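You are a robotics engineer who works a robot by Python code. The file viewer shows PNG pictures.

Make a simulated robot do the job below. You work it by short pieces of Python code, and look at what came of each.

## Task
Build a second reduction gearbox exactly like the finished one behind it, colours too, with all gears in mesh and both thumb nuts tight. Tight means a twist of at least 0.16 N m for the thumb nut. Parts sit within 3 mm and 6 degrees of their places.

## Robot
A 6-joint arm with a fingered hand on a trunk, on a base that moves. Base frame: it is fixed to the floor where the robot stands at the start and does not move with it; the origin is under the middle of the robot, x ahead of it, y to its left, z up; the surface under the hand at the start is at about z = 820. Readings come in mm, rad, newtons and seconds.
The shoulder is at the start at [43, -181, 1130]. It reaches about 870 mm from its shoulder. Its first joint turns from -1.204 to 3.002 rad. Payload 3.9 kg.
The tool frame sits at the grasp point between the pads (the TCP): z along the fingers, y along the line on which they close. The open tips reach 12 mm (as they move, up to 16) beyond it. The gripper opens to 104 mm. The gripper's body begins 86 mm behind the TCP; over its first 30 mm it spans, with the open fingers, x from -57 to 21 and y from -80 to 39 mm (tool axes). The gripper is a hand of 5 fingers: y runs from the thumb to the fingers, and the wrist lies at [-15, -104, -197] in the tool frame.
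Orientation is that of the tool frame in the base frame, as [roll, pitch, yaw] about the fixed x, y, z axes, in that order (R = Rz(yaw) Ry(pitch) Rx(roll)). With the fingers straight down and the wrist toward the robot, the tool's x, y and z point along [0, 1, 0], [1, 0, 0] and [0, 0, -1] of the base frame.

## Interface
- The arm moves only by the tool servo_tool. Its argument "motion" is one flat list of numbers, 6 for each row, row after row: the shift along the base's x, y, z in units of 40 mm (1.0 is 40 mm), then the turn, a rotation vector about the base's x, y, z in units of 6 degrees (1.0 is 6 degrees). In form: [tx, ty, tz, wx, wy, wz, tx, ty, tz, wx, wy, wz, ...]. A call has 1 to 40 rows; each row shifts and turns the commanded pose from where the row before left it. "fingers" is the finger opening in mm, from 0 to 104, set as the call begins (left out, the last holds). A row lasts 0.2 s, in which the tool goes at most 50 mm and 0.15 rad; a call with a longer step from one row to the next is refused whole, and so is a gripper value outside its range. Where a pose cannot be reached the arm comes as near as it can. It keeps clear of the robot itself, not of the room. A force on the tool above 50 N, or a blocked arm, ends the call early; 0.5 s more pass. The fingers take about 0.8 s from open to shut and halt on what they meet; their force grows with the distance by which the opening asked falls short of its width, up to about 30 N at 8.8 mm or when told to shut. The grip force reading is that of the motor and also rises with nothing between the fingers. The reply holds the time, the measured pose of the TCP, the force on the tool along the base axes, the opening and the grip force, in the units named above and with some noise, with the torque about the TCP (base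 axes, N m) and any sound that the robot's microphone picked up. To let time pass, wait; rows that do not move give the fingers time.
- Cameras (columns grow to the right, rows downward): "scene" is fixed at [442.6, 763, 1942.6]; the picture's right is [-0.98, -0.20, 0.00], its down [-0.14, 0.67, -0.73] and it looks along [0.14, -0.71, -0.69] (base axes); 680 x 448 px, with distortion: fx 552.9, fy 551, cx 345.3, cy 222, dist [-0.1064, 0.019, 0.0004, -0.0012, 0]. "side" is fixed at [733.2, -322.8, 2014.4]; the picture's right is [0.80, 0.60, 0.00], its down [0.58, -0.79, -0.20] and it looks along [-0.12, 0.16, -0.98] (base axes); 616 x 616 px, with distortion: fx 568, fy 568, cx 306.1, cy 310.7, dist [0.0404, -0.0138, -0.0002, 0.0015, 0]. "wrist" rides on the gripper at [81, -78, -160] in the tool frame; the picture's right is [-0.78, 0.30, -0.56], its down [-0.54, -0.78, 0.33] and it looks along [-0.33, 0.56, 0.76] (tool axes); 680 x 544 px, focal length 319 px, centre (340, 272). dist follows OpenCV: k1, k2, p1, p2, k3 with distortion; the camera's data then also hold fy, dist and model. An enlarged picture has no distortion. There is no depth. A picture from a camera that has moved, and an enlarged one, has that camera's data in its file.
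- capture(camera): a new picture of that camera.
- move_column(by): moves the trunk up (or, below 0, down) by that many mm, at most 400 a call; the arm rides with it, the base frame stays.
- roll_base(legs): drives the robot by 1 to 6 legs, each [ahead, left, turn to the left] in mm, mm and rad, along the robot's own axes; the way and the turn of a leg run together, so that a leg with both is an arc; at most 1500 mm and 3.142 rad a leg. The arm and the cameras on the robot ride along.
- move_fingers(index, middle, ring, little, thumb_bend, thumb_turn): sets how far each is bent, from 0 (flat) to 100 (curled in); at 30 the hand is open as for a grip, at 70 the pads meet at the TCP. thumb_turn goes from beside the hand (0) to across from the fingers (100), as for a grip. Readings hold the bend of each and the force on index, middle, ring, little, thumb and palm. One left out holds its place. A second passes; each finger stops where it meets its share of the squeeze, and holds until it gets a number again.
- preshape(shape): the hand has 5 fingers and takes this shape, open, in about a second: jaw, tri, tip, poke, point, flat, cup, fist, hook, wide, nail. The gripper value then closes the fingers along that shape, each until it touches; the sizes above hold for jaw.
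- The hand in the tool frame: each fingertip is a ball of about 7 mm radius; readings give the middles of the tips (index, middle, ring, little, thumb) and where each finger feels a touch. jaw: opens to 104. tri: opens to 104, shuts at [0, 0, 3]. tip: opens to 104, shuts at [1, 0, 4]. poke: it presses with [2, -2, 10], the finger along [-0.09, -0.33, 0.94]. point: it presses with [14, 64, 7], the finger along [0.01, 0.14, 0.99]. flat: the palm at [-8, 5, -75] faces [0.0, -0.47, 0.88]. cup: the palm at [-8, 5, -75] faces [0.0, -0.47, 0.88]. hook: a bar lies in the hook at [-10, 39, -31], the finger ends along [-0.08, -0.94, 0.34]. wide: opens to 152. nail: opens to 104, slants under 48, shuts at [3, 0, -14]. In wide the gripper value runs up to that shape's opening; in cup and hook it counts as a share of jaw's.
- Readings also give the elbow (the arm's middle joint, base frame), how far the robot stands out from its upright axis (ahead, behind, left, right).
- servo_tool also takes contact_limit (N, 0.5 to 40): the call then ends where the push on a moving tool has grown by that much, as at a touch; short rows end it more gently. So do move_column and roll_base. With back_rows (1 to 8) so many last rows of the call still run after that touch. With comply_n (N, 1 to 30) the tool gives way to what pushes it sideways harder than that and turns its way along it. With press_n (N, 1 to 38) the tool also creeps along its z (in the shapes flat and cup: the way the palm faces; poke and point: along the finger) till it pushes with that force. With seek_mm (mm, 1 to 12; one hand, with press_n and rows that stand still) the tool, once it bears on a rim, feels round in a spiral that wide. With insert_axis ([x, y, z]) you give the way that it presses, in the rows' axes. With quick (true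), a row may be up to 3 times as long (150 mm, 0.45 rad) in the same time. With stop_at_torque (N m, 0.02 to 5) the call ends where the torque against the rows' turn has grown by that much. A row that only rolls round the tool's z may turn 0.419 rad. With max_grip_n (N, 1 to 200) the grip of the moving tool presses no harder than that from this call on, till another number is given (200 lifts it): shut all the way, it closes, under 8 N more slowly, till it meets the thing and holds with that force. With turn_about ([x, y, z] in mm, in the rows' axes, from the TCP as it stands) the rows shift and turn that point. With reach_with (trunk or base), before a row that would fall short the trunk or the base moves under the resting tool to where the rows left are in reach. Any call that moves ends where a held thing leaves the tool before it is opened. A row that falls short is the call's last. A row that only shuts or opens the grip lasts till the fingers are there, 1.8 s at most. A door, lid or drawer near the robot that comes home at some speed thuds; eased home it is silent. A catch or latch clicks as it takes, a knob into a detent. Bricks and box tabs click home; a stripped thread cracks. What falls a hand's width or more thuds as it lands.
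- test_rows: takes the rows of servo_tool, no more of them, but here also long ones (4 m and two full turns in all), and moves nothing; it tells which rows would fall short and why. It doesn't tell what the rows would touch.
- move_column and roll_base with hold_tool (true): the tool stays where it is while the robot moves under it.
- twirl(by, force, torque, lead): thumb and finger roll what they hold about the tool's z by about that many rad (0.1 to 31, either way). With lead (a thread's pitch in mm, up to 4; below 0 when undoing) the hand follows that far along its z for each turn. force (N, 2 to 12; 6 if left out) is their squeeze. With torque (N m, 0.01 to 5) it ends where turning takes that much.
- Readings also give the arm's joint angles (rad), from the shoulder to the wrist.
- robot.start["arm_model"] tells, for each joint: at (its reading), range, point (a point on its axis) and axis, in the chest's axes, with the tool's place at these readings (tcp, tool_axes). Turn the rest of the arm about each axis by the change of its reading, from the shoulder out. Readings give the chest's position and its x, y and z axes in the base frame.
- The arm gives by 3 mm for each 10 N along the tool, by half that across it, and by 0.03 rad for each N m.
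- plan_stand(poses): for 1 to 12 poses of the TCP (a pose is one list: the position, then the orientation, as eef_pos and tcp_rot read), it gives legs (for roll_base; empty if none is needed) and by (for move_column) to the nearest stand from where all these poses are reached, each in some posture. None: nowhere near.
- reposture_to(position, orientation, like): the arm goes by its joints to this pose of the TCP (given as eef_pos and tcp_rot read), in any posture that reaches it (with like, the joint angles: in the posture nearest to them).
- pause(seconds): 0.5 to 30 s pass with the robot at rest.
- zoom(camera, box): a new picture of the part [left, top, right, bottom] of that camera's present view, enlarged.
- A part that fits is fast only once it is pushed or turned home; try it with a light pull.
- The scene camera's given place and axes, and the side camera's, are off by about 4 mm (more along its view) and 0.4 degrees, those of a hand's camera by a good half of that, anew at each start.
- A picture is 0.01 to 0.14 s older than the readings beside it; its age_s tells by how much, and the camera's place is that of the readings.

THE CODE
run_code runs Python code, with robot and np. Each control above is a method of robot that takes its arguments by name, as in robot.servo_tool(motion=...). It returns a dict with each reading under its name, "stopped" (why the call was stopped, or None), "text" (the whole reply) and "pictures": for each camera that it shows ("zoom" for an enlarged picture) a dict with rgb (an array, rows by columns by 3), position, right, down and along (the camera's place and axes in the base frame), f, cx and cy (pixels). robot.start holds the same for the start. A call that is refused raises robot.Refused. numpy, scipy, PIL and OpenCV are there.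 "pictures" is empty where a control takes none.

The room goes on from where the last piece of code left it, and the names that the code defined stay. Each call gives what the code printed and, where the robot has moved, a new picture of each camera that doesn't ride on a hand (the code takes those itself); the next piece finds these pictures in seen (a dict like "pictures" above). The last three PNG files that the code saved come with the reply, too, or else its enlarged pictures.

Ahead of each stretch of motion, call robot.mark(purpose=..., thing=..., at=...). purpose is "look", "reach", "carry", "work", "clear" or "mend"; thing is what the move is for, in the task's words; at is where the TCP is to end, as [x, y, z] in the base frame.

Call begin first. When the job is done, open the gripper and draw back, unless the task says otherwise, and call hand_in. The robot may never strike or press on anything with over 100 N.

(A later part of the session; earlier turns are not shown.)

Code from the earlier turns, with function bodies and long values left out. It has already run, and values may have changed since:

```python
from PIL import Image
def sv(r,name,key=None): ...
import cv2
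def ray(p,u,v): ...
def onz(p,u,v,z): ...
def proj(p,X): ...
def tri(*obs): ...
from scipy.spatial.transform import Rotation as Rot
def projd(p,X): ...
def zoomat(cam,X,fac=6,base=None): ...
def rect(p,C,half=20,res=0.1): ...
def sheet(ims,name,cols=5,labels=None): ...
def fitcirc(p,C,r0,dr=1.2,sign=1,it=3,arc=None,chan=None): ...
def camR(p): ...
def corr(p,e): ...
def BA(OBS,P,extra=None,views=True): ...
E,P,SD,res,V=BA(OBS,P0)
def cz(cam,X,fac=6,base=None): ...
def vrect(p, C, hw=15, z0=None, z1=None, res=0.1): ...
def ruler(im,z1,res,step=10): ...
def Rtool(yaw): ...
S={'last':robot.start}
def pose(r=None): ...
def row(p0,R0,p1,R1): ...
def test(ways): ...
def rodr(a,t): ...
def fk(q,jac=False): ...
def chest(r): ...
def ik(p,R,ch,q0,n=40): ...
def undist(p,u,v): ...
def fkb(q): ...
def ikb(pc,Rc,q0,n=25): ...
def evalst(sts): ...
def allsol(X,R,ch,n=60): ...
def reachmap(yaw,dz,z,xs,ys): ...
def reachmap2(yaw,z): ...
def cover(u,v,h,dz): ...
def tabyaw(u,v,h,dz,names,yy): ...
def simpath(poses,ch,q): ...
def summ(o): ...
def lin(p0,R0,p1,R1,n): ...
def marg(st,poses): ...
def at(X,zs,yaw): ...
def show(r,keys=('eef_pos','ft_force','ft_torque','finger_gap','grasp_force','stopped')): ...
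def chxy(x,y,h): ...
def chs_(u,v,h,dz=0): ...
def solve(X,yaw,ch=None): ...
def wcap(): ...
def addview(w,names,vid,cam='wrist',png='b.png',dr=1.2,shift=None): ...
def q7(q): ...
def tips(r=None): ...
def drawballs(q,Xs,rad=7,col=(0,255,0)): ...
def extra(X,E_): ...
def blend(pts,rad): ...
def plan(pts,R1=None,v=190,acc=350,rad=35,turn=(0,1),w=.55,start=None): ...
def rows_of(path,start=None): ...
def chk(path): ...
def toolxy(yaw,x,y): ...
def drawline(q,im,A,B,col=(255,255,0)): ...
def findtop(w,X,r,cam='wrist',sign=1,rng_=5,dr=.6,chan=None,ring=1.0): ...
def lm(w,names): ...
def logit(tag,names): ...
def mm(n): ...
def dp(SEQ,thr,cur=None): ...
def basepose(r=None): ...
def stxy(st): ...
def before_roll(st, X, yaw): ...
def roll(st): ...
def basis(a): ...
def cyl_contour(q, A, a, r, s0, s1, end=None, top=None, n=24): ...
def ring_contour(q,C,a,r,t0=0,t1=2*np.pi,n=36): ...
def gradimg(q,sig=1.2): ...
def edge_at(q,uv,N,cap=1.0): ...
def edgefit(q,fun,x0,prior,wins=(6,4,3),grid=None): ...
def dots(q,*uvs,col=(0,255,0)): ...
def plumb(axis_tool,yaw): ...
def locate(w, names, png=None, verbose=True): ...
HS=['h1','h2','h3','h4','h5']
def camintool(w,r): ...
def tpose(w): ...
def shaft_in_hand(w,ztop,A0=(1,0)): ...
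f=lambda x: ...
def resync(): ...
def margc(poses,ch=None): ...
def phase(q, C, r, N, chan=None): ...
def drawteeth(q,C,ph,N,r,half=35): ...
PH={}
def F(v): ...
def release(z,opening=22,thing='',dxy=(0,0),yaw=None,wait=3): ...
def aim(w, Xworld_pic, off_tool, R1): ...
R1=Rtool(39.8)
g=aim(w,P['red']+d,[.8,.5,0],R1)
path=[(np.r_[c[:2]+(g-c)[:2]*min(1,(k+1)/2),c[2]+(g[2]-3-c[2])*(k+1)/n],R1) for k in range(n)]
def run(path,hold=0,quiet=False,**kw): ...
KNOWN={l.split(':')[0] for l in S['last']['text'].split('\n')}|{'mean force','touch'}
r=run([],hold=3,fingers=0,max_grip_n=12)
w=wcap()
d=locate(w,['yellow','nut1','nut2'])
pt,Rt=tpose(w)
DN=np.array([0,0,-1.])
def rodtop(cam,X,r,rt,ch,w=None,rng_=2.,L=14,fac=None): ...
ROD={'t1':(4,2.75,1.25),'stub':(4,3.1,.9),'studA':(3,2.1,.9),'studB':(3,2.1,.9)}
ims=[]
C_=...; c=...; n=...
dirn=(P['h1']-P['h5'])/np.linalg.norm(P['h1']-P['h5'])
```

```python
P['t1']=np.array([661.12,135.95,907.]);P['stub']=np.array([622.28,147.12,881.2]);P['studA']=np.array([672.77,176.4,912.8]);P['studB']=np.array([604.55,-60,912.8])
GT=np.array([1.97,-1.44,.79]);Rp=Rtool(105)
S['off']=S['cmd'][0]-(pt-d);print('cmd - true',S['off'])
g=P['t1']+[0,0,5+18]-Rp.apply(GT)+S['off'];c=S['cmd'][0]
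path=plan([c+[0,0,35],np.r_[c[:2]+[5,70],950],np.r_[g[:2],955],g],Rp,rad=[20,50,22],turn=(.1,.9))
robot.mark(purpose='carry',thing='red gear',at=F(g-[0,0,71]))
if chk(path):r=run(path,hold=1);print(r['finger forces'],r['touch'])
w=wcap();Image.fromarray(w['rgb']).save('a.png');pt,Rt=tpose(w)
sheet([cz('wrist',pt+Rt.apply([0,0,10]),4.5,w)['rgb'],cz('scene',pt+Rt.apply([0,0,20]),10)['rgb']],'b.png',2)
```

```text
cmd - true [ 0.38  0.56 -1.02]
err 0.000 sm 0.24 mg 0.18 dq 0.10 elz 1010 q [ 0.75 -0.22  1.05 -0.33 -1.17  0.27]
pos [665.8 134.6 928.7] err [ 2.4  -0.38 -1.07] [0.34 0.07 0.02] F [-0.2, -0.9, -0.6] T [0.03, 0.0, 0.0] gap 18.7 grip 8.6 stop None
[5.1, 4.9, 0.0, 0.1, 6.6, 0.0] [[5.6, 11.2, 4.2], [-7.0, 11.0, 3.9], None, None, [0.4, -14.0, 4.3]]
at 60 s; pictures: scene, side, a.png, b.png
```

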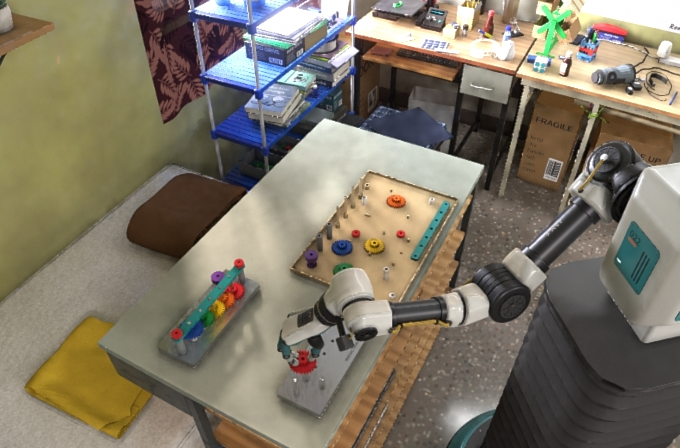

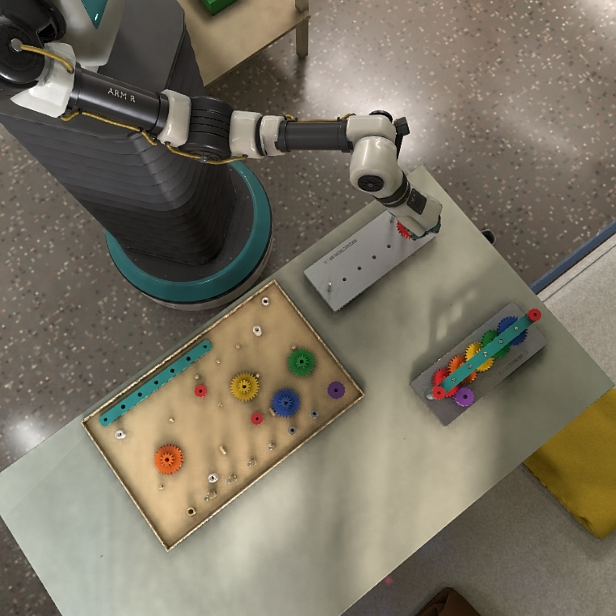

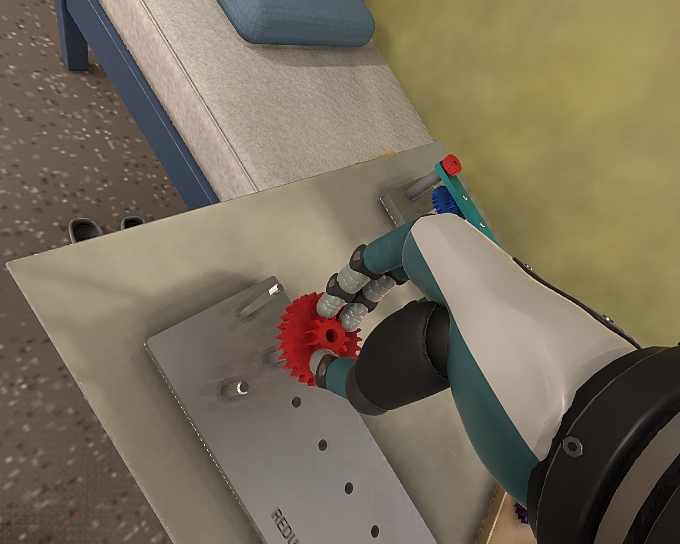

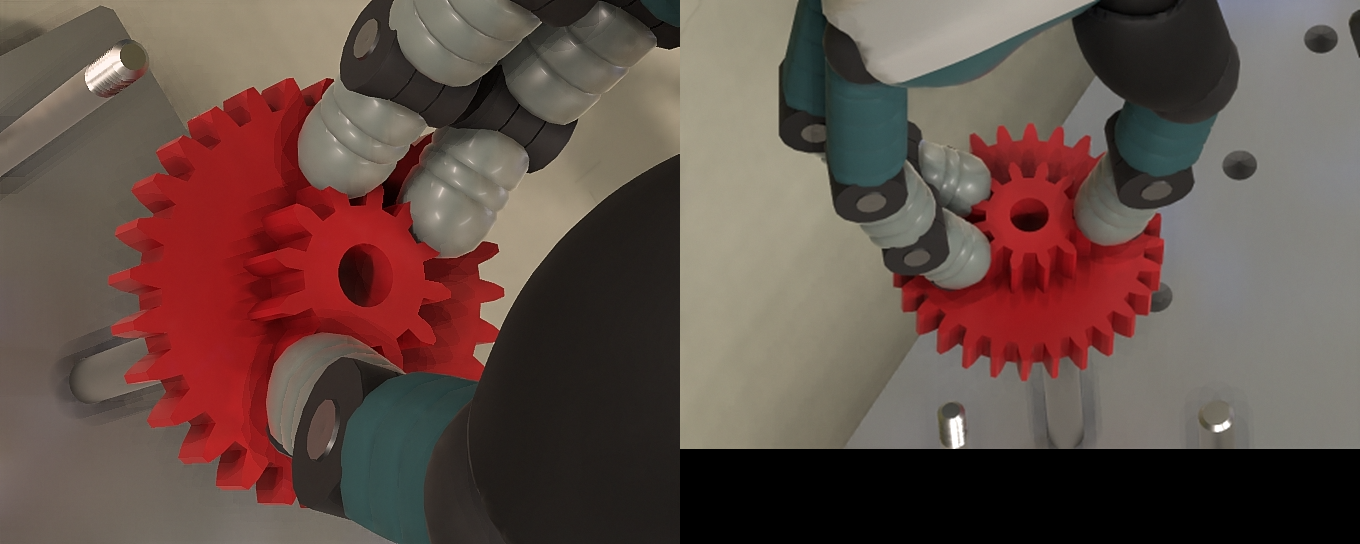

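```python
ims=[];PROF={}
for nm,N,dz,rr in(('pin',12,0,np.arange(8,15.5,.05)),('wh',28,-10,np.arange(24,31.5,.05))):
    acc=0
    for n in('blue','green','yellow'):
        q=cz('side',P[n],14);ph=np.radians(PH[n][0 if nm=='pin' else 1]);s=np.arange(-3.5,3.5,.05)
        for k in range(N):
            t=ph+2*np.pi*k/N;X=P[n]+[0,0,dz]+rr[:,None,None]*np.array([np.cos(t),np.sin(t),0])+s[None,:,None]*np.array([-np.sin(t),np.cos(t),0])
            uv=proj(q,X).astype(np.float32);v=cv2.remap(q['rgb'],uv[...,0],uv[...,1],cv2.INTER_LINEAR).astype(float);v=v.max(2)-(v.min(2) if nm=='wh' else 0)*1.5;acc=acc+(v-v.mean())/v.std()
    a=((acc-acc.min())/np.ptp(acc)*255).astype(np.uint8);a=cv2.resize(np.dstack([a]*3),None,fx=3,fy=3);
    for r_ in np.arange(np.ceil(rr[0]),rr[-1]):y=int((r_-rr[0])*60);cv2.line(a,(0,y),(15,y),(0,255,0));cv2.putText(a,str(int(r_)),(18,y+4),0,.4,(0,255,0))
    for x in range(-3,4):cv2.line(a,(int((x+3.5)*60),0),(int((x+3.5)*60),450),(255,255,0))
    ims.append(a)
sheet(ims,'a.png',2)
```

```text
at 60 s; pictures: a.png
```

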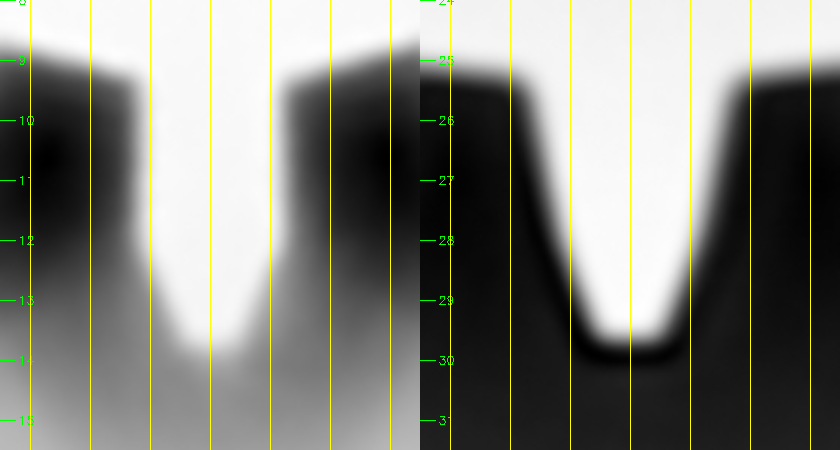

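```python
def outline(N,prof,root):
    pts=[];nr=[]
    for k in range(N):
        c,s=np.cos(2*np.pi*k/N),np.sin(2*np.pi*k/N);Rm=np.array([[c,-s],[s,c]])
        poly=[(r,-h) for r,h in prof]+[(r,h) for r,h in prof[::-1]];poly=np.array(poly)
        for a,b in zip(poly[:-1],poly[1:]):
            L=np.linalg.norm(b-a);t=(b-a)/L
            for f in ([.5] if L<1.5 else [.3,.7]):pts.append(Rm@(a+(b-a)*f));nr.append(Rm@t)
        t=np.pi/N;pts.append(Rm@(root*np.array([np.cos(t),np.sin(t)])));nr.append(Rm@np.array([-np.sin(t),np.cos(t)]))
    return np.array(pts),np.array(nr)
PIN=outline(12,[(9.3,1.25),(12,1.25),(13.8,.5)],9.35);WHL=outline(28,[(25.35,1.75),(28,1.2),(29.8,.55)],25.35)
tb=np.linspace(0,2*np.pi,36,endpoint=False);BORE=(np.c_[np.cos(tb),np.sin(tb)],np.c_[-np.sin(tb),np.cos(tb)])
def lift3(o,z,s=1):return np.c_[o[0]*s,np.full(len(o[0]),z)],np.c_[o[1],np.zeros(len(o[0]))]
def cat(*a):return np.vstack([x[0] for x in a]),np.vstack([x[1] for x in a])
def vedges(N,r,h,zs):
    pts=[[r*np.cos(t)-sg*h*np.sin(t),r*np.sin(t)+sg*h*np.cos(t),z] for t in 2*np.pi*np.arange(N)/N for sg in(1,-1) for z in zs];return np.array(pts),np.tile([0,0,1.],(len(pts),1))
GEARM=cat(lift3(BORE,0,4.27),lift3(PIN,0),lift3(WHL,-10))
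def colmask(q,n):
    hsv=cv2.cvtColor(np.asarray(q['rgb']).astype(np.uint8),cv2.COLOR_RGB2HSV).astype(int);H,S_=hsv[...,0],hsv[...,1]
    h0,dh,sm={'red':(0,7,140),'orange':(9,7,160),'yellow':(23,6,160),'green':(65,14,110),'blue':(112,9,100),'purple':(138,12,70),'teal':(88,8,90)}[n]
    return (abs((H-h0+90)%180-90)<=dh)&(S_>sm)
def modelfit(q,M,C0,R0_,mask=None,sig=(3,3,3,4,4,20),wins=(8,5,3,3),grid=None,sel=None):
    def full_(x,idx=slice(None)):
        R=Rot.from_rotvec(np.radians([x[3],x[4],0]))*R0_*Rot.from_euler('z',x[5],degrees=True);X=C0+x[:3]+R.apply(M[0][idx]);uv=proj(q,X);t=proj(q,X+.05*R.apply(M[1][idx]))-uv
        N=np.c_[t[:,1],-t[:,0]];return uv,N/np.linalg.norm(N,axis=1)[:,None]
    x=np.zeros(6)
    H,W=q['rgb'].shape[:2]
    mk=cv2.dilate(mask.astype(np.uint8),np.ones((7,7),np.uint8))>0 if mask is not None else np.ones((H,W),bool)
    def vis(uv):
        ok=(uv[:,0]>8)&(uv[:,0]<W-9)&(uv[:,1]>8)&(uv[:,1]<H-9);u=np.clip(uv.round().astype(int),0,[W-1,H-1]);return ok&mk[u[:,1],u[:,0]]
    if grid is not None:
        sc=[]
        for g in grid:uv,N=full_(np.array(g,float));sc.append((np.sqrt(np.minimum(edge_at(q,uv,N),3))*vis(uv)).sum())
        x=np.array(grid[int(np.argmax(sc))],float)
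    for wn in wins:
        idx=np.where(vis(full_(x)[0]))[0]
        x,e,uv=edgefit(q,lambda y:full_(y,idx),x,lambda y:y/np.array(sig),wins=(wn,))
    R=Rot.from_rotvec(np.radians([x[3],x[4],0]))*R0_*Rot.from_euler('z',x[5],degrees=True)
    return C0+x[:3],R,e,uv
def gearfit(n,w,C0,spin=None,cam='wrist',flat=False,rng_=3):
    q=cz(cam,C0-[0,0,8],4.4 if cam=='wrist' else 12,w)
    C1=findtop(w,C0,4.27,cam=cam,rng_=rng_)[0]
    sp=np.arange(0,90,1.) if spin is None else spin+np.arange(-8,8.1,1)
    C,R,e,uv=modelfit(q,GEARM,C1,Rot.identity(),colmask(q,n),sig=(3,3,.05,.05,.05,200) if flat else (3,3,2,4,4,200),grid=[[0,0,0,0,0,s] for s in sp])
    a=R.apply([0,0,1.]);x=R.apply([1.,0,0]);print(n,'centre',C,'tilt',np.degrees(a[:2]),'spin',round(np.degrees(np.arctan2(x[1],x[0]))%90,2),'fit',round(e,2));return C,R,dots(q,uv)
d=locate(w,HS[1:]);pt,Rt=tpose(w)
for n in('stub','studA'):print(n,rodtop('wrist',P[n]+d,*ROD[n],w=w)[0]-P[n]-d)
C_,Rg,im=gearfit('red',w,pt+Rt.apply(GT));print('in tool',Rt.inv().apply(C_-pt))
print('bore bottom - shaft top',C_+Rg.apply([0,0,-18])-P['t1']-d)
C2,Rg2,im2=gearfit('red',None,C_-d,cam='scene');print(C2-(C_-d))
sheet([im,im2],'a.png',2)
```

```text
locate [-2.69  1.16  1.11] n 4 res [ 0.01 -0.02 -0.04  0.02 -0.03 -0.01  0.05  0.01]
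stub [-0. -0. -0.]
studA [-0.26  0.02 -0.  ]
red centre [662.92 136.   928.55] tilt [-4.79 -0.55] spin 0.81 fit 0.49
in tool [ 1.9  -2.07  1.34]
bore bottom - shaft top [ 5.99 -0.94  2.51]
red centre [665.33 135.55 928.04] tilt [-4.61 -0.48] spin 0.86 fit 0.49
[-0.28  0.71  0.6 ]
at 60 s; pictures: a.png
```

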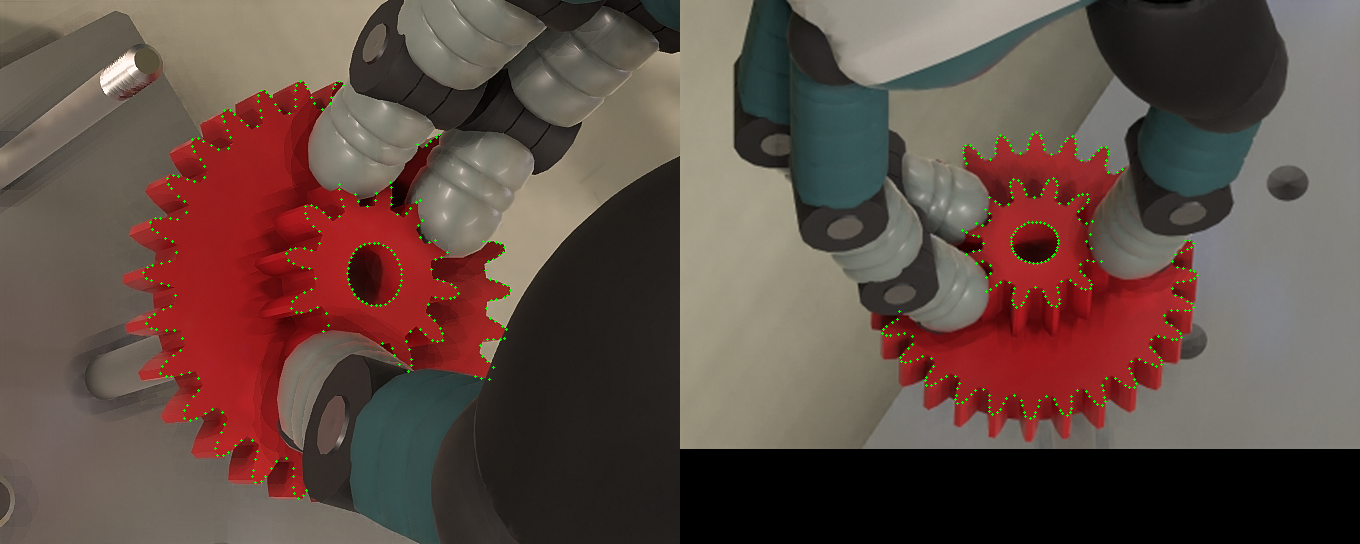

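```python
def level_rot(Rg,dspin=0):
    a=Rg.apply([0,0,1.]);c=np.cross(a,[0,0,1.]);return Rot.from_euler('z',dspin,degrees=True)*Rot.from_rotvec(c/max(np.linalg.norm(c),1e-9)*np.arcsin(np.linalg.norm(c)))
def move_obj(w,C,Rd,Cdes):
    pt,Rt=tpose(w);return S['cmd'][0]+(Cdes+Rd.apply(pt-C))-pt,Rd*S['cmd'][1]
g,Rn=move_obj(w,C_,level_rot(Rg),P['t1']+d+[0,0,18+3]);print(g-S['cmd'][0])
path=plan([g],Rn,v=30,acc=100)
if chk(path):r=run(path,hold=1)
w=wcap();d=locate(w,HS[1:]);pt,Rt=tpose(w);C_,Rg,im=gearfit('red',w,pt+Rt.apply(GT),spin=0.8)
print('bore bottom - shaft top',C_+Rg.apply([0,0,-18])-P['t1']-d)
C2,Rg2,im2=gearfit('red',None,C_-d,cam='scene',spin=.8);print(C2-(C_-d))
sheet([im,im2],'a.png',2)
```

```text
[-4.39  1.12  0.36]
err 0.000 sm 0.33 mg 0.19 dq 0.04 elz 1077 q [ 0.79 -0.21  1.02 -0.28 -1.25  0.26]
pos [659.9 135.2 929.8] err [ 0.88 -0.9  -0.32] [ 0.06  0.15 -0.  ] F [0.5, -0.5, 0.2] T [-0.01, 0.0, 0.0] gap 18.7 grip 8.4 stop None
locate [-2.26  1.69  0.84] n 4 res [ 0.02 -0.03 -0.03  0.03 -0.03 -0.01  0.04  0.01]
red centre [658.04 137.04 929.88] tilt [-0.07  0.13] spin 0.88 fit 0.49
bore bottom - shaft top [-0.8  -0.64  4.04]
red centre [660.46 135.7  929.27] tilt [0.1  0.28] spin 0.87 fit 0.5
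[0.17 0.34 0.23]
at 61 s; pictures: scene, side, a.png
```

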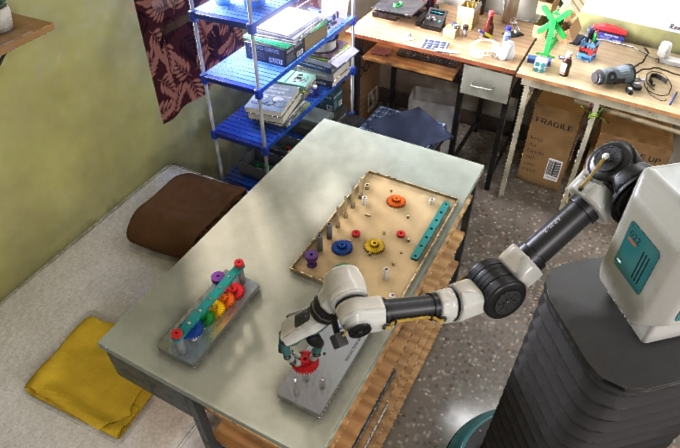

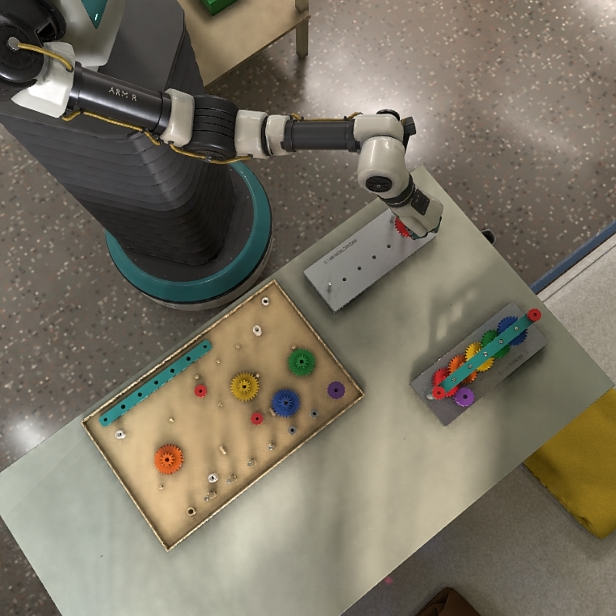

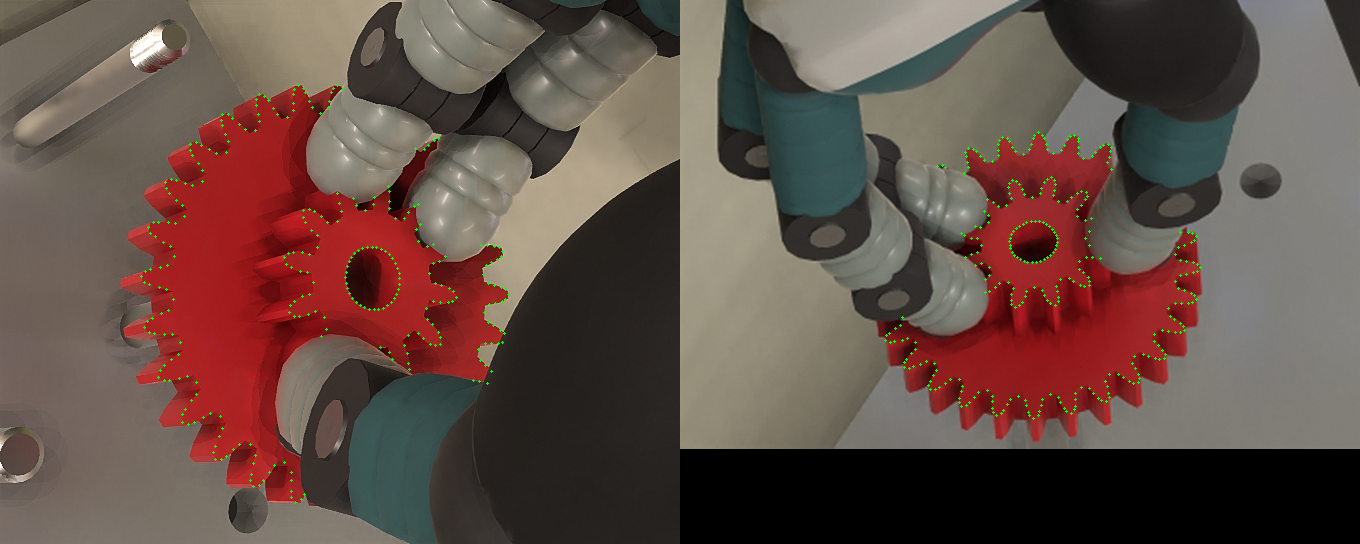

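```python
def descend(dxy,depth,first=6,v=5.,lim=4,**kw):
    c,Rc=S['cmd'];zs=[.5,2,4]+list(np.arange(6,first+.1,2));z=zs[-1]
    while z<depth-6:z=min(z+v,depth-6);zs.append(z)
    zs+=[depth-3,depth-1,depth];zs=sorted(set(x for x in zs if x<=depth))
    return run([(c+np.r_[dxy,-z],Rc) for z in zs],contact_limit=lim,**kw)
dep=(C_-d)[2]-859.2
robot.mark(purpose='carry',thing='red gear',at=F(S['cmd'][0]-[0,0,dep]))
r=descend([.72,.5],dep+1.5,lim=4);print(r['finger forces'],r['touch'])
w=wcap();d=locate(w,HS[2:]);pt,Rt=tpose(w);print('true tcp',pt-d);C_,Rg,im=gearfit('red',w,pt+Rt.apply(GT),spin=0.8);print(C_-d-P['h1'])
sheet([im,cz('scene',pt-d+[0,0,15],8)['rgb']],'a.png',2)
```

```text
pos [660.7 136.7 860.8] err [0.96 0.1  2.01] [ 0.06  0.15 -0.  ] F [-0.4, -0.2, 2.4] T [0.02, -0.05, -0.02] gap 19.1 grip 9.5 stop None
[6.2, 4.6, 0.0, 0.1, 7.8, 0.1] [[6.1, 10.5, 5.2], [-6.0, 11.2, 4.1], None, None, [0.7, -13.9, 5.5]]
locate [-2.79  0.51  0.56] n 2 res [-0.02 -0.02  0.02  0.02]
true tcp [663.75 135.35 860.42]
red centre [658.05 137.29 860.  ] tilt [-0.24  0.29] spin 89.64 fit 0.51
[-0.27  0.96 18.26]
at 65 s; pictures: scene, side, a.png
```

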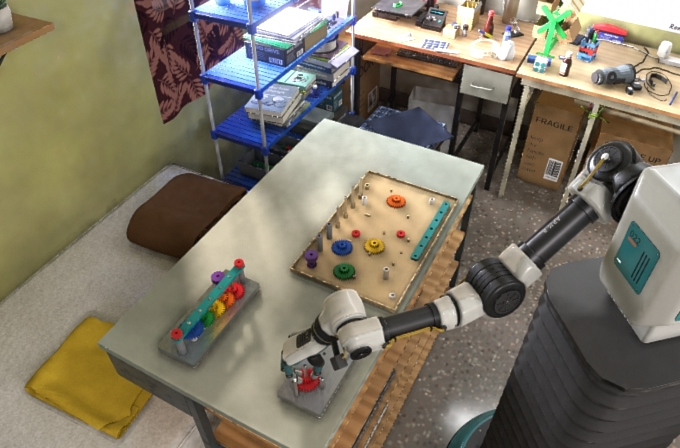

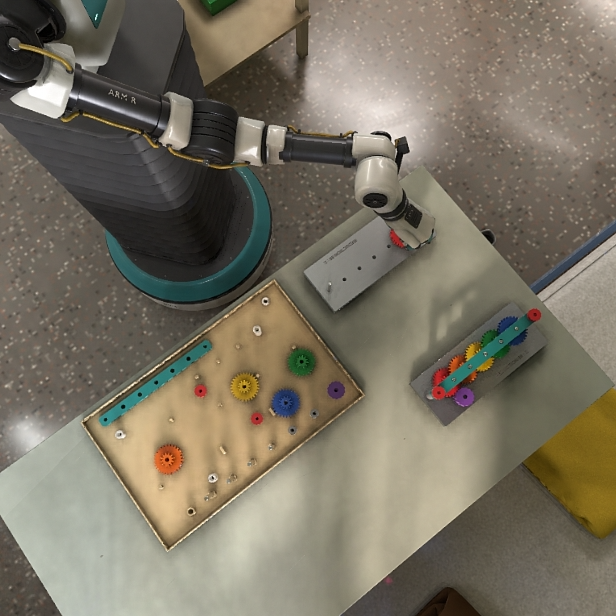

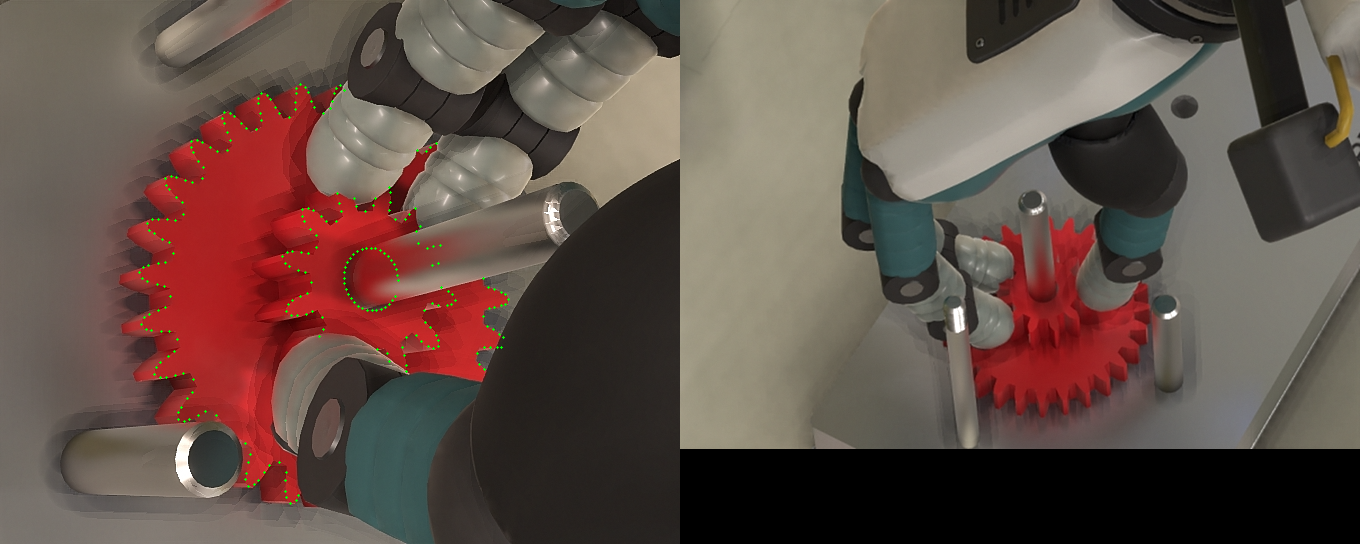

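```python
S['off']=S['cmd'][0]-(pt-d);print(S['off'])
for y in(60,75,90):print(y,margc(at(P['purple'],(865,920,970),y)))
for y in(120,135,150):print('stub',y,margc(at(P['stub'],(880,930,970),y)))
c,Rc=S['cmd'];g=np.r_[P['purple'][:2],915]
robot.mark(purpose='clear',thing='red gear',at=F(np.r_[c[:2],930]))
up=[(c,Rc)]*2+plan([np.r_[c[:2]+[-3,0],928]],v=90)
r=run(up,fingers=32)
robot.mark(purpose='reach',thing='purple drive knob',at=F(np.r_[g[:2],868]))
path=plan([np.r_[c[:2],950],np.r_[g[:2]+[-5,40],950],g],80,rad=[20,40],turn=(.05,.9))
if chk(path):r=run(path,fingers=54)
w=wcap();Image.fromarray(w['rgb']).save('a.png')
d=locate(w,['purple','post1','post2','green','blue','yellow']);pt,Rt=tpose(w);print('cmd-true',S['cmd'][0]-(pt-d))
q=cz('wrist',P['purple']-[0,0,22],6,w);q2=cz('scene',P['purple']-[0,0,22],16)
sheet([q['rgb'],q2['rgb'],ruler(vrect(q,P['purple']+d,25,800,890,.16)[0],890,.16,5)],'b.png',3)
C_,Rg,im=gearfit('red',None,P['h1']+[0,0,18],cam='side',flat=True,spin=0);sheet([im],'c.png',1)
```

```text
[-4.01  1.25 -1.64]
60 [0.25 0.3  0.33]
75 [0.28 0.32 0.34]
90 [0.27 0.31 0.33]
stub 120 [0.17 0.15 0.14]
stub 135 [0.23 0.22 0.21]
stub 150 [0.28 0.28 0.27]
pos [659.  136.7 930.1] err [2.26 0.1  2.1 ] [ 0.17 -0.05  0.05] F [0.2, -1.0, -0.4] T [0.0, -0.01, -0.01] gap 33.5 grip 0.0 stop None
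err 0.000 sm 0.32 mg 0.19 dq 0.07 elz 1058 q [ 0.63  0.43  1.1   0.11 -1.16  0.41]
pos [ 741.5 -222.8  914.4] err [ 2.57 -1.27 -0.6 ] [-0.11  0.05 -0.07] F [-0.2, -0.3, 0.9] T [0.0, 0.0, -0.03] gap 52.8 grip 0.1 stop None
  skip post1 3.42 0.23
locate [-0.77  1.65  1.47] n 4 res [ 0.02 -0.   -0.04  0.01  0.01 -0.    0.02 -0.01]
cmd-true [-3.49  3.44 -0.17]
red centre [661.48 136.34 859.19] tilt [-0.01 -0.27] spin 0.23 fit 0.51
at 71 s; pictures: scene, side, a.png, c.png
```

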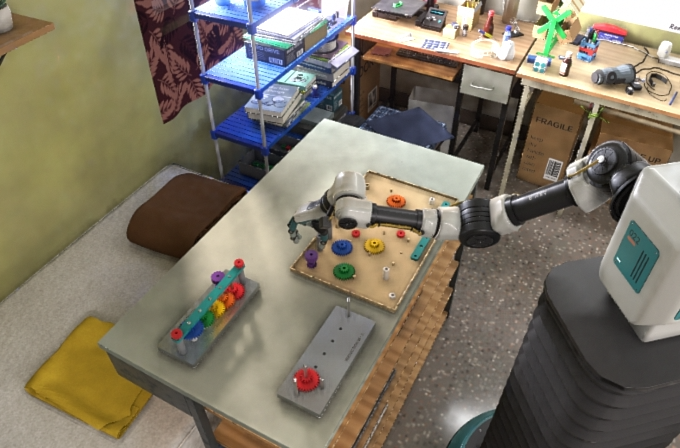

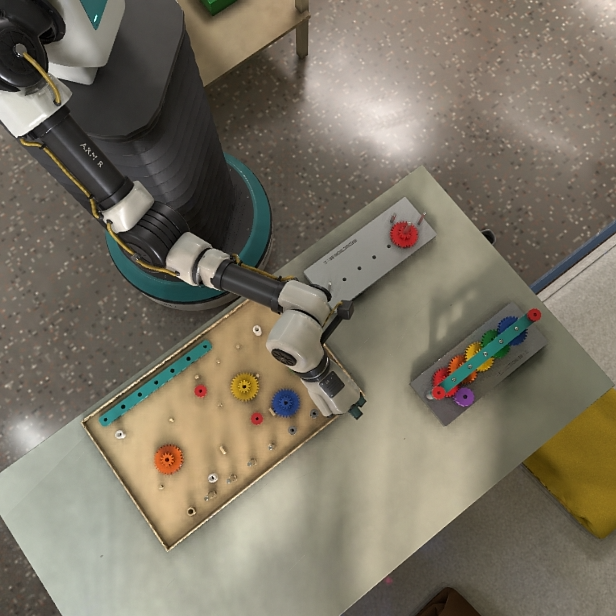

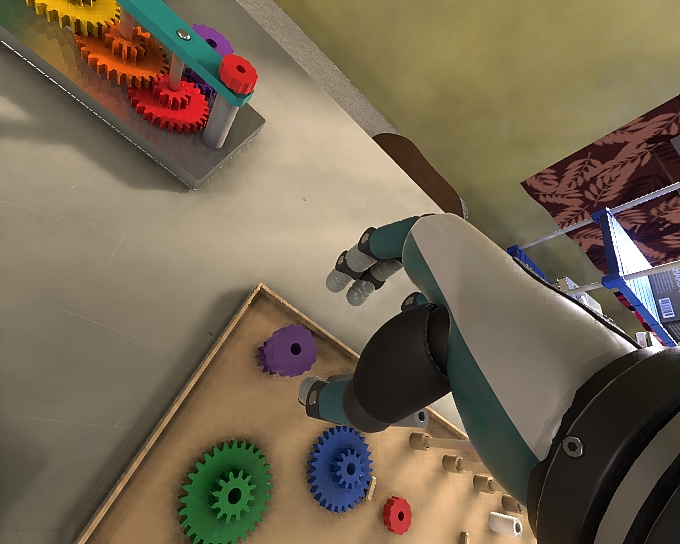

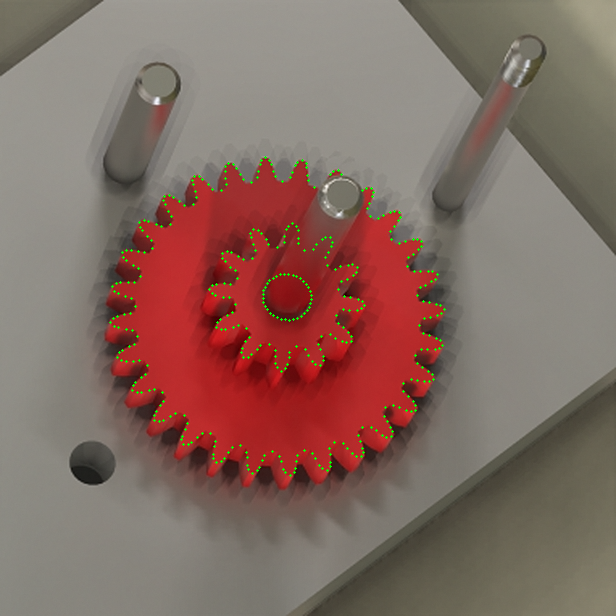

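```python
SPIN={'red':0.23}
def bright(im,g=1.7):return np.clip(np.asarray(im).astype(float)*g,0,255).astype(np.uint8)
q=cz('wrist',P['purple']-[0,0,22],8,w);q2=cz('scene',P['purple']-[0,0,22],16)
sheet([bright(q['rgb']),bright(q2['rgb'])],'a.png',2)
sheet([bright(rect(q,P['purple']+d-[0,0,k],24,.12),2) for k in(0,14,34,36,44)],'b.png',3,[0,14,34,36,44])
```

```text
at 71 s; pictures: a.png, b.png
```

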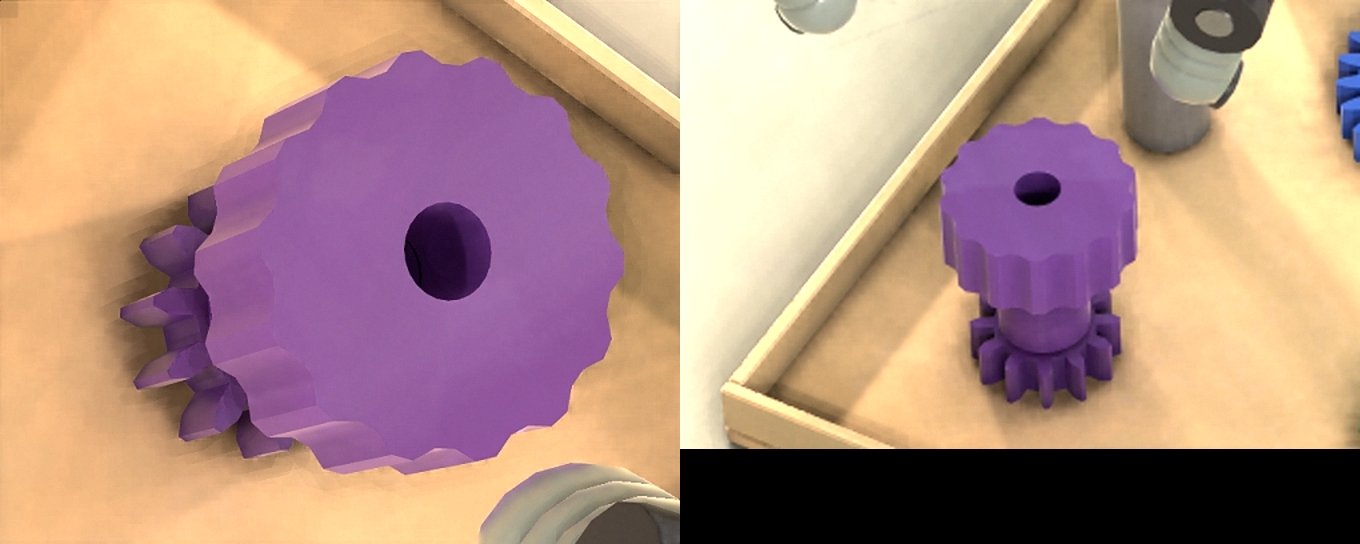

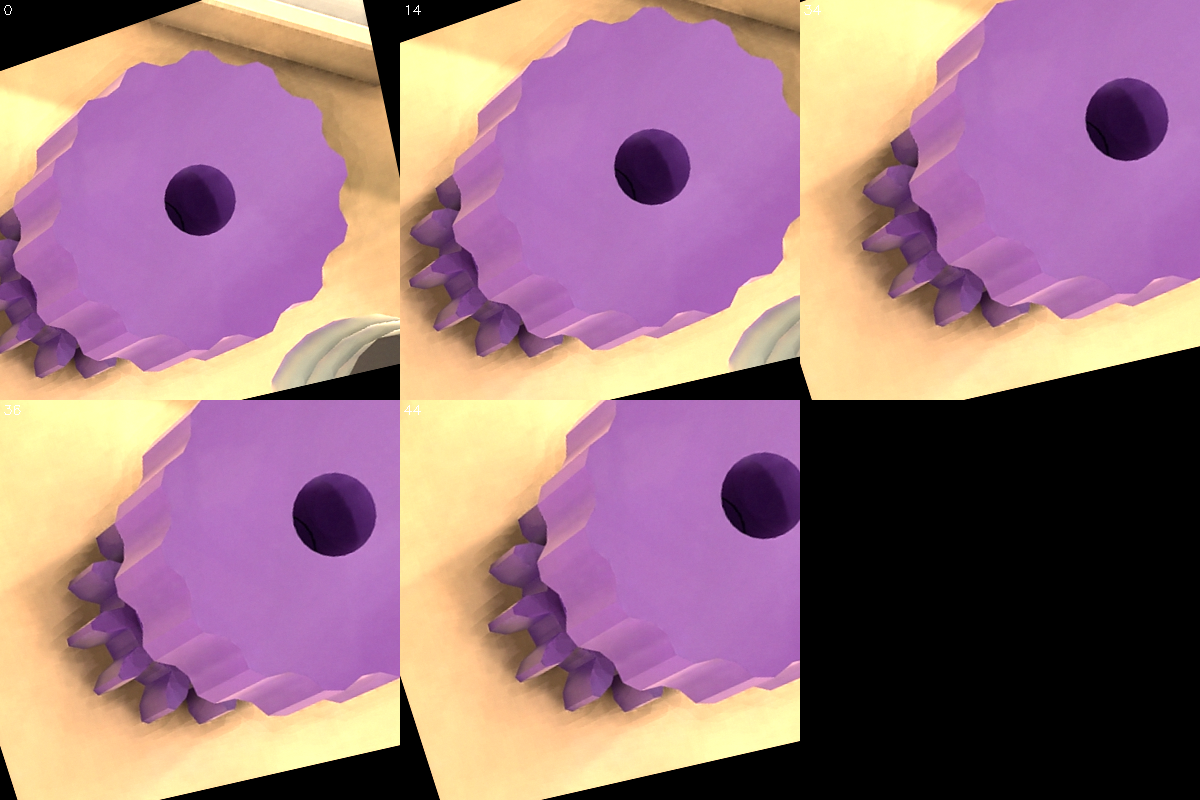

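```python
def lobes(N,ro,ri,k=6):
    t=np.linspace(0,2*np.pi,N*k,endpoint=False);f=lambda t:((ro+ri)/2+(ro-ri)/2*np.cos(N*t))[:,None]*np.c_[np.cos(t),np.sin(t)]
    tg=f(t+1e-4)-f(t);return f(t),tg/np.linalg.norm(tg,axis=1)[:,None]
def rot2(o,deg):
    c,s=np.cos(np.radians(deg)),np.sin(np.radians(deg));Rm=np.array([[c,s],[-s,c]]);return o[0]@Rm,o[1]@Rm
def unocc(M,cam,cyls):
    ok=np.ones(len(M[0]),bool)
    for r,z0,z1 in cyls:
        for z in np.linspace(z0,z1,8):
            s=(z-M[0][:,2])/(cam[2]-M[0][:,2]);X=M[0]+s[:,None]*(cam-M[0]);ok&=~((s>1e-3)&(np.hypot(X[:,0],X[:,1])<r))
    return M[0][ok],M[1][ok]
def facing(M,cam,th=.15):
    n=np.c_[M[1][:,1],-M[1][:,0]];v=cam[:2]-M[0][:,:2];v/=np.linalg.norm(v,axis=1)[:,None];rad=M[0][:,:2]/np.linalg.norm(M[0][:,:2],axis=1)[:,None]
    ok=((n*v).sum(1)>th)&((rad*v).sum(1)>.2);return M[0][ok],M[1][ok]
KNOB=lobes(14,18,16.85)
def purple_model(cam,dph,parts='kp'):
    occ=[(18.3,-14,0),(9.3,-36,-14)];L=[]
    if 'k' in parts:L+=[lift3(BORE,0,4.27),lift3(KNOB,0),facing(lift3(KNOB,-14),cam)]
    if 'p' in parts:
        pin=rot2(PIN,dph);b=facing(lift3(pin,-44),cam);m=np.hypot(b[0][:,0],b[0][:,1])>11
        L+=[unocc(lift3(pin,-36),cam,occ),unocc((b[0][m],b[1][m]),cam,occ)]
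    return cat(*L)
C0=P['purple']+d;cam=q['position']-C0
best=[]
for s in np.arange(0,360/14,1.):
    Rz=Rot.from_euler('z',s,degrees=True);Mk=purple_model(Rz.inv().apply(cam),0,'k');uv=proj(q,C0+Rz.apply(Mk[0]));t=proj(q,C0+Rz.apply(Mk[0]+.05*Mk[1]))-uv;N=np.c_[t[:,1],-t[:,0]];N/=np.linalg.norm(N,axis=1)[:,None];best.append((np.sqrt(np.minimum(edge_at(q,uv,N),3)).mean(),s))
s0=max(best)[1];Rz=Rot.from_euler('z',s0,degrees=True)
C_,Rk,e,uv1=modelfit(q,purple_model(Rz.inv().apply(cam),0,'k'),C0,Rz,sig=(3,3,.05,.05,.05,200));sk=np.degrees(Rk.as_rotvec()[2]);print(C_-C0,sk,e)
best=[]
for s in np.arange(0,30,1.):
    Mk=purple_model(cam,s,'p');uv=proj(q,C_+Mk[0]);t=proj(q,C_+Mk[0]+.05*Mk[1])-uv;N=np.c_[t[:,1],-t[:,0]];N/=np.linalg.norm(N,axis=1)[:,None];best.append((np.sqrt(np.minimum(edge_at(q,uv,N),3)).mean(),s))
s1=max(best)[1];C2,Rp_,e,uv2=modelfit(q,purple_model(cam,s1,'p'),C_,Rot.identity(),sig=(.1,.1,.1,.05,.05,200),wins=(4,3));sp=s1+np.degrees(Rp_.as_rotvec()[2]);print(C2-C_,sp,e,'rel',sp-sk)
sheet([bright(dots(q,uv1,uv2))],'a.png',1)
```

```text
[ 0.2  -0.37 -0.82] -0.04032305412518413 0.5191695084947526
[ 0.02 -0.01  0.02] 14.010984610616369 1.1801864611505144 rel 14.051307664741552
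at 71 s; pictures: a.png
```

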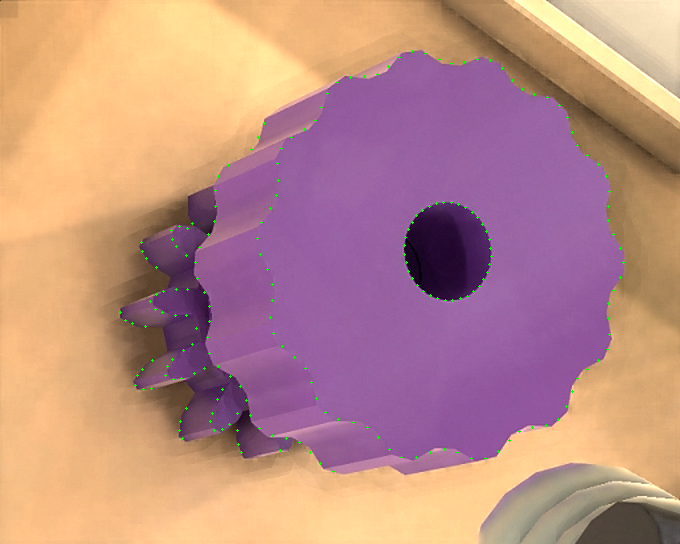

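```python
R1=Rtool(77.1);g=aim(w,P['purple']+d,[1.9,-.8,-2.5],R1)
r=run(plan([g+[0,0,22],g],R1,v=70),fingers=48)
w=wcap();d=locate(w,['purple','green','blue']);pt,Rt=tpose(w);e=Rt.inv().apply(P['purple']+d-pt);print('top in tool',e)
if np.hypot(e[0]-1.9,e[1]+.8)<2 and abs(e[2]+2.5)<2:
    r=run([],hold=3,fingers=0,max_grip_n=12);print(r['finger forces'],r['fingertips'],r.get('touch'))
def purplefit(w,C0,spin,rng_=4,cam='wrist',tilt=True):
    q=cz(cam,C0-[0,0,22],6 if cam=='wrist' else 14,w);C1=findtop(w,C0,4.27,rng_=rng_,cam=cam)[0];Rz=Rot.from_euler('z',spin,degrees=True);mk=colmask(q,'purple')
    cm=Rz.inv().apply(q['position']-C1)
    C,R,e,uv=modelfit(q,purple_model(cm,14.05,'k'),C1,Rz,mk,sig=(3,3,1,4,4,200),grid=[[0,0,0,0,0,s] for s in np.arange(-10,10.1,1)])
    g_=np.arange(-4,4.1,.5)
    C,R,e,uv=modelfit(q,purple_model(R.inv().apply(q['position']-C),14.05),C,R,mk,sig=(3,3,1,4,4,200),grid=[[0,0,0,a,b,0] for a in g_ for b in g_],wins=(5,3,3))
    a=R.apply([0,0,1.]);x=R.apply([1.,0,0]);sp=np.degrees(np.arctan2(x[1],x[0]));print('purple centre',C,'tilt',np.degrees(a[:2]),'spin',round(sp,2),'fit',round(e,2));return C,R,sp,bright(dots(q,uv))
w=wcap();pt,Rt=tpose(w);C_,Rg,sp,im=purplefit(w,P['purple']+d,0);PT=Rt.inv().apply(C_-pt);print(PT);sheet([im,cz('scene',P['purple'],9)['rgb']],'a.png',2)
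```

```text
pos [ 738.  -219.6  866.4] err [ 2.21  0.53 -0.17] [ 0.05 -0.04  0.08] F [-0.2, -0.9, 0.3] T [0.01, 0.01, 0.0] gap 47.7 grip 0.0 stop None
locate [-2.01 -0.02 -0.03] n 3 res [-0.04  0.02  0.03  0.03  0.01 -0.05]
top in tool [ 0.74 -0.52 -3.59]
pos [ 737.8 -219.5  866.4] err [ 2.01  0.63 -0.17] [ 0.05 -0.04  0.08] F [0.09, -0.19, -0.02] T [-0.01, 0.02, -0.01] gap 29.7 grip 12.2 stop None
[4.7, 5.9, 0.0, 0.0, 10.4, 0.1] [[9.3, 19.3, 4.3], [-9.2, 19.1, 3.8], [-24.8, -6.1, -61.5], [-36.4, -7.5, -67.1], [0.0, -24.0, 3.4]] [[6.7, 15.2, 4.4], [-6.5, 16.1, 3.3], None, None, [-1.2, -17.4, 1.8]]
purple centre [ 736.35 -222.03  868.35] tilt [-0.51  0.22] spin 0.8 fit 0.67
[ 0.11 -0.76 -2.72]
at 74 s; pictures: scene, side, a.png
```

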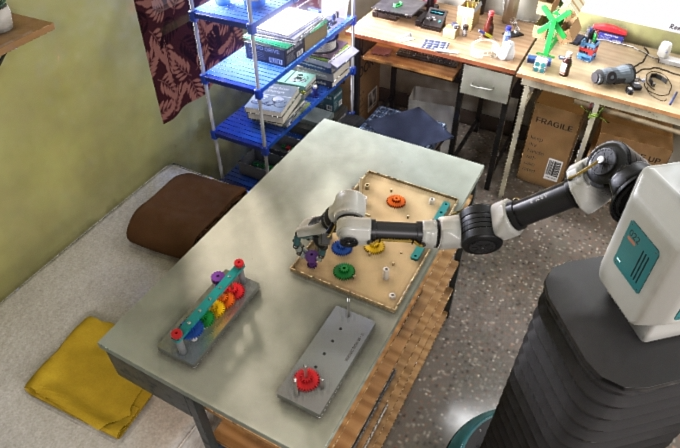

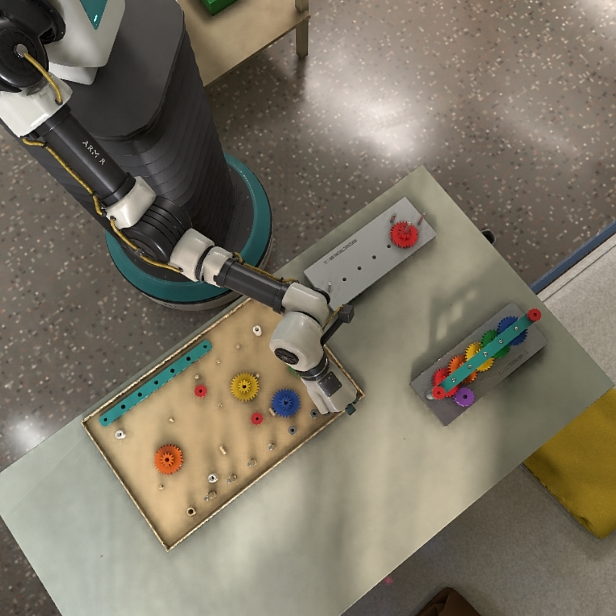

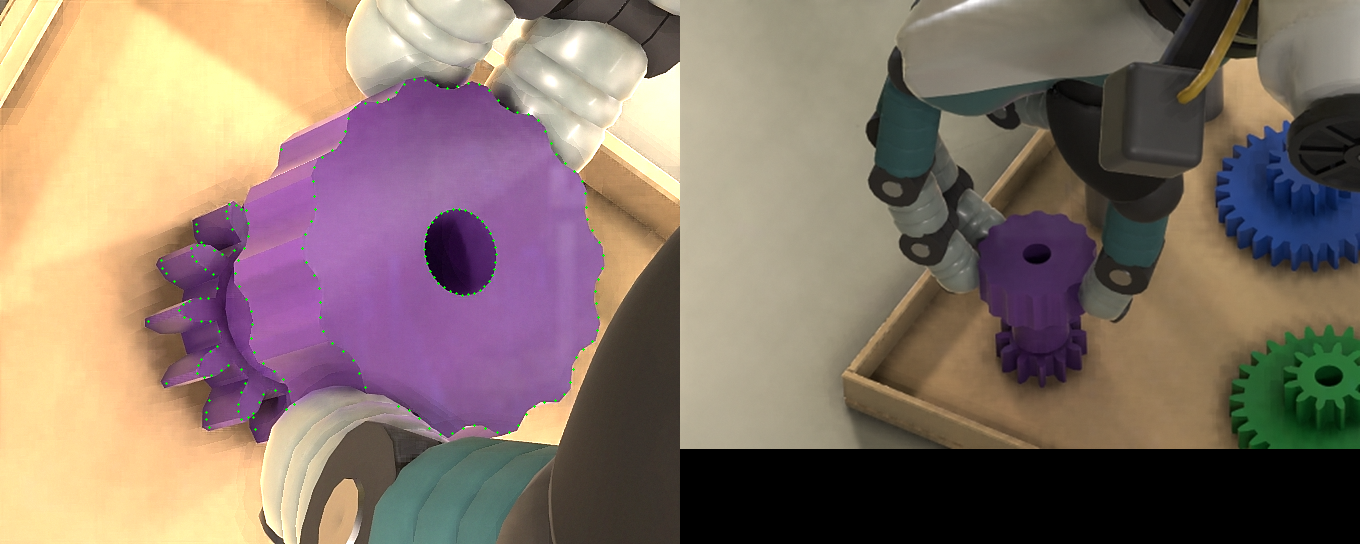

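```python
S['off']=S['cmd'][0]-(pt-d);Rp=Rtool(143.3);c=S['cmd'][0]
g=P['stub']+[0,0,44+5]-Rp.apply(PT)+S['off']
path=plan([np.r_[c[:2],965],np.r_[g[:2],975],g],Rp,rad=[45,35],turn=(.12,.88))
robot.mark(purpose='carry',thing='purple drive knob',at=F(g-[0,0,45]))
if chk(path):r=run(path,hold=1);print(r['finger forces'],r['touch'])
w=wcap();Image.fromarray(w['rgb']).save('a.png');pt,Rt=tpose(w);d=locate(w,HS[1:])
C_,Rg,sp,im=purplefit(w,pt+Rt.apply(PT),67);print('bore bottom - stub top',C_+Rg.apply([0,0,-44])-P['stub']-d)
C2,Rg2,sp2,im2=purplefit(None,C_-d,67,cam='scene',rng_=2);print(C2-C_+d,C2+Rg2.apply([0,0,-44])-P['stub'])
sheet([im,im2],'b.png',2)
```

```text
err 0.000 sm 0.29 mg 0.23 dq 0.07 elz 1047 q [ 0.69 -0.17  1.26  0.15 -1.35 -0.45]
pos [620.6 149.4 926.7] err [ 1.05 -0.42 -1.69] [0.48 0.21 0.11] F [0.3, -0.1, -0.5] T [0.0, -0.03, 0.0] gap 27.0 grip 8.2 stop None
[3.9, 4.3, 0.1, 0.0, 7.6, 0.0] [[8.1, 15.1, 4.3], [-6.8, 16.3, 5.0], None, None, [-0.4, -18.5, 3.2]]
locate [-2.91 -0.25  0.3 ] n 3 res [ 0.09 -0.05 -0.03  0.03 -0.06  0.02]
purple centre [620.13 148.54 930.09] tilt [ 1.14 -1.02] spin 66.12 fit 0.88
bore bottom - stub top [-0.11  2.46  4.61]
purple centre [623.24 147.25 928.93] tilt [ 1.03 -1.02] spin 66.3 fit 0.51
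[ 0.2  -1.54 -0.86] [0.17 0.92 3.75]
at 80 s; pictures: scene, side, a.png, b.png
```

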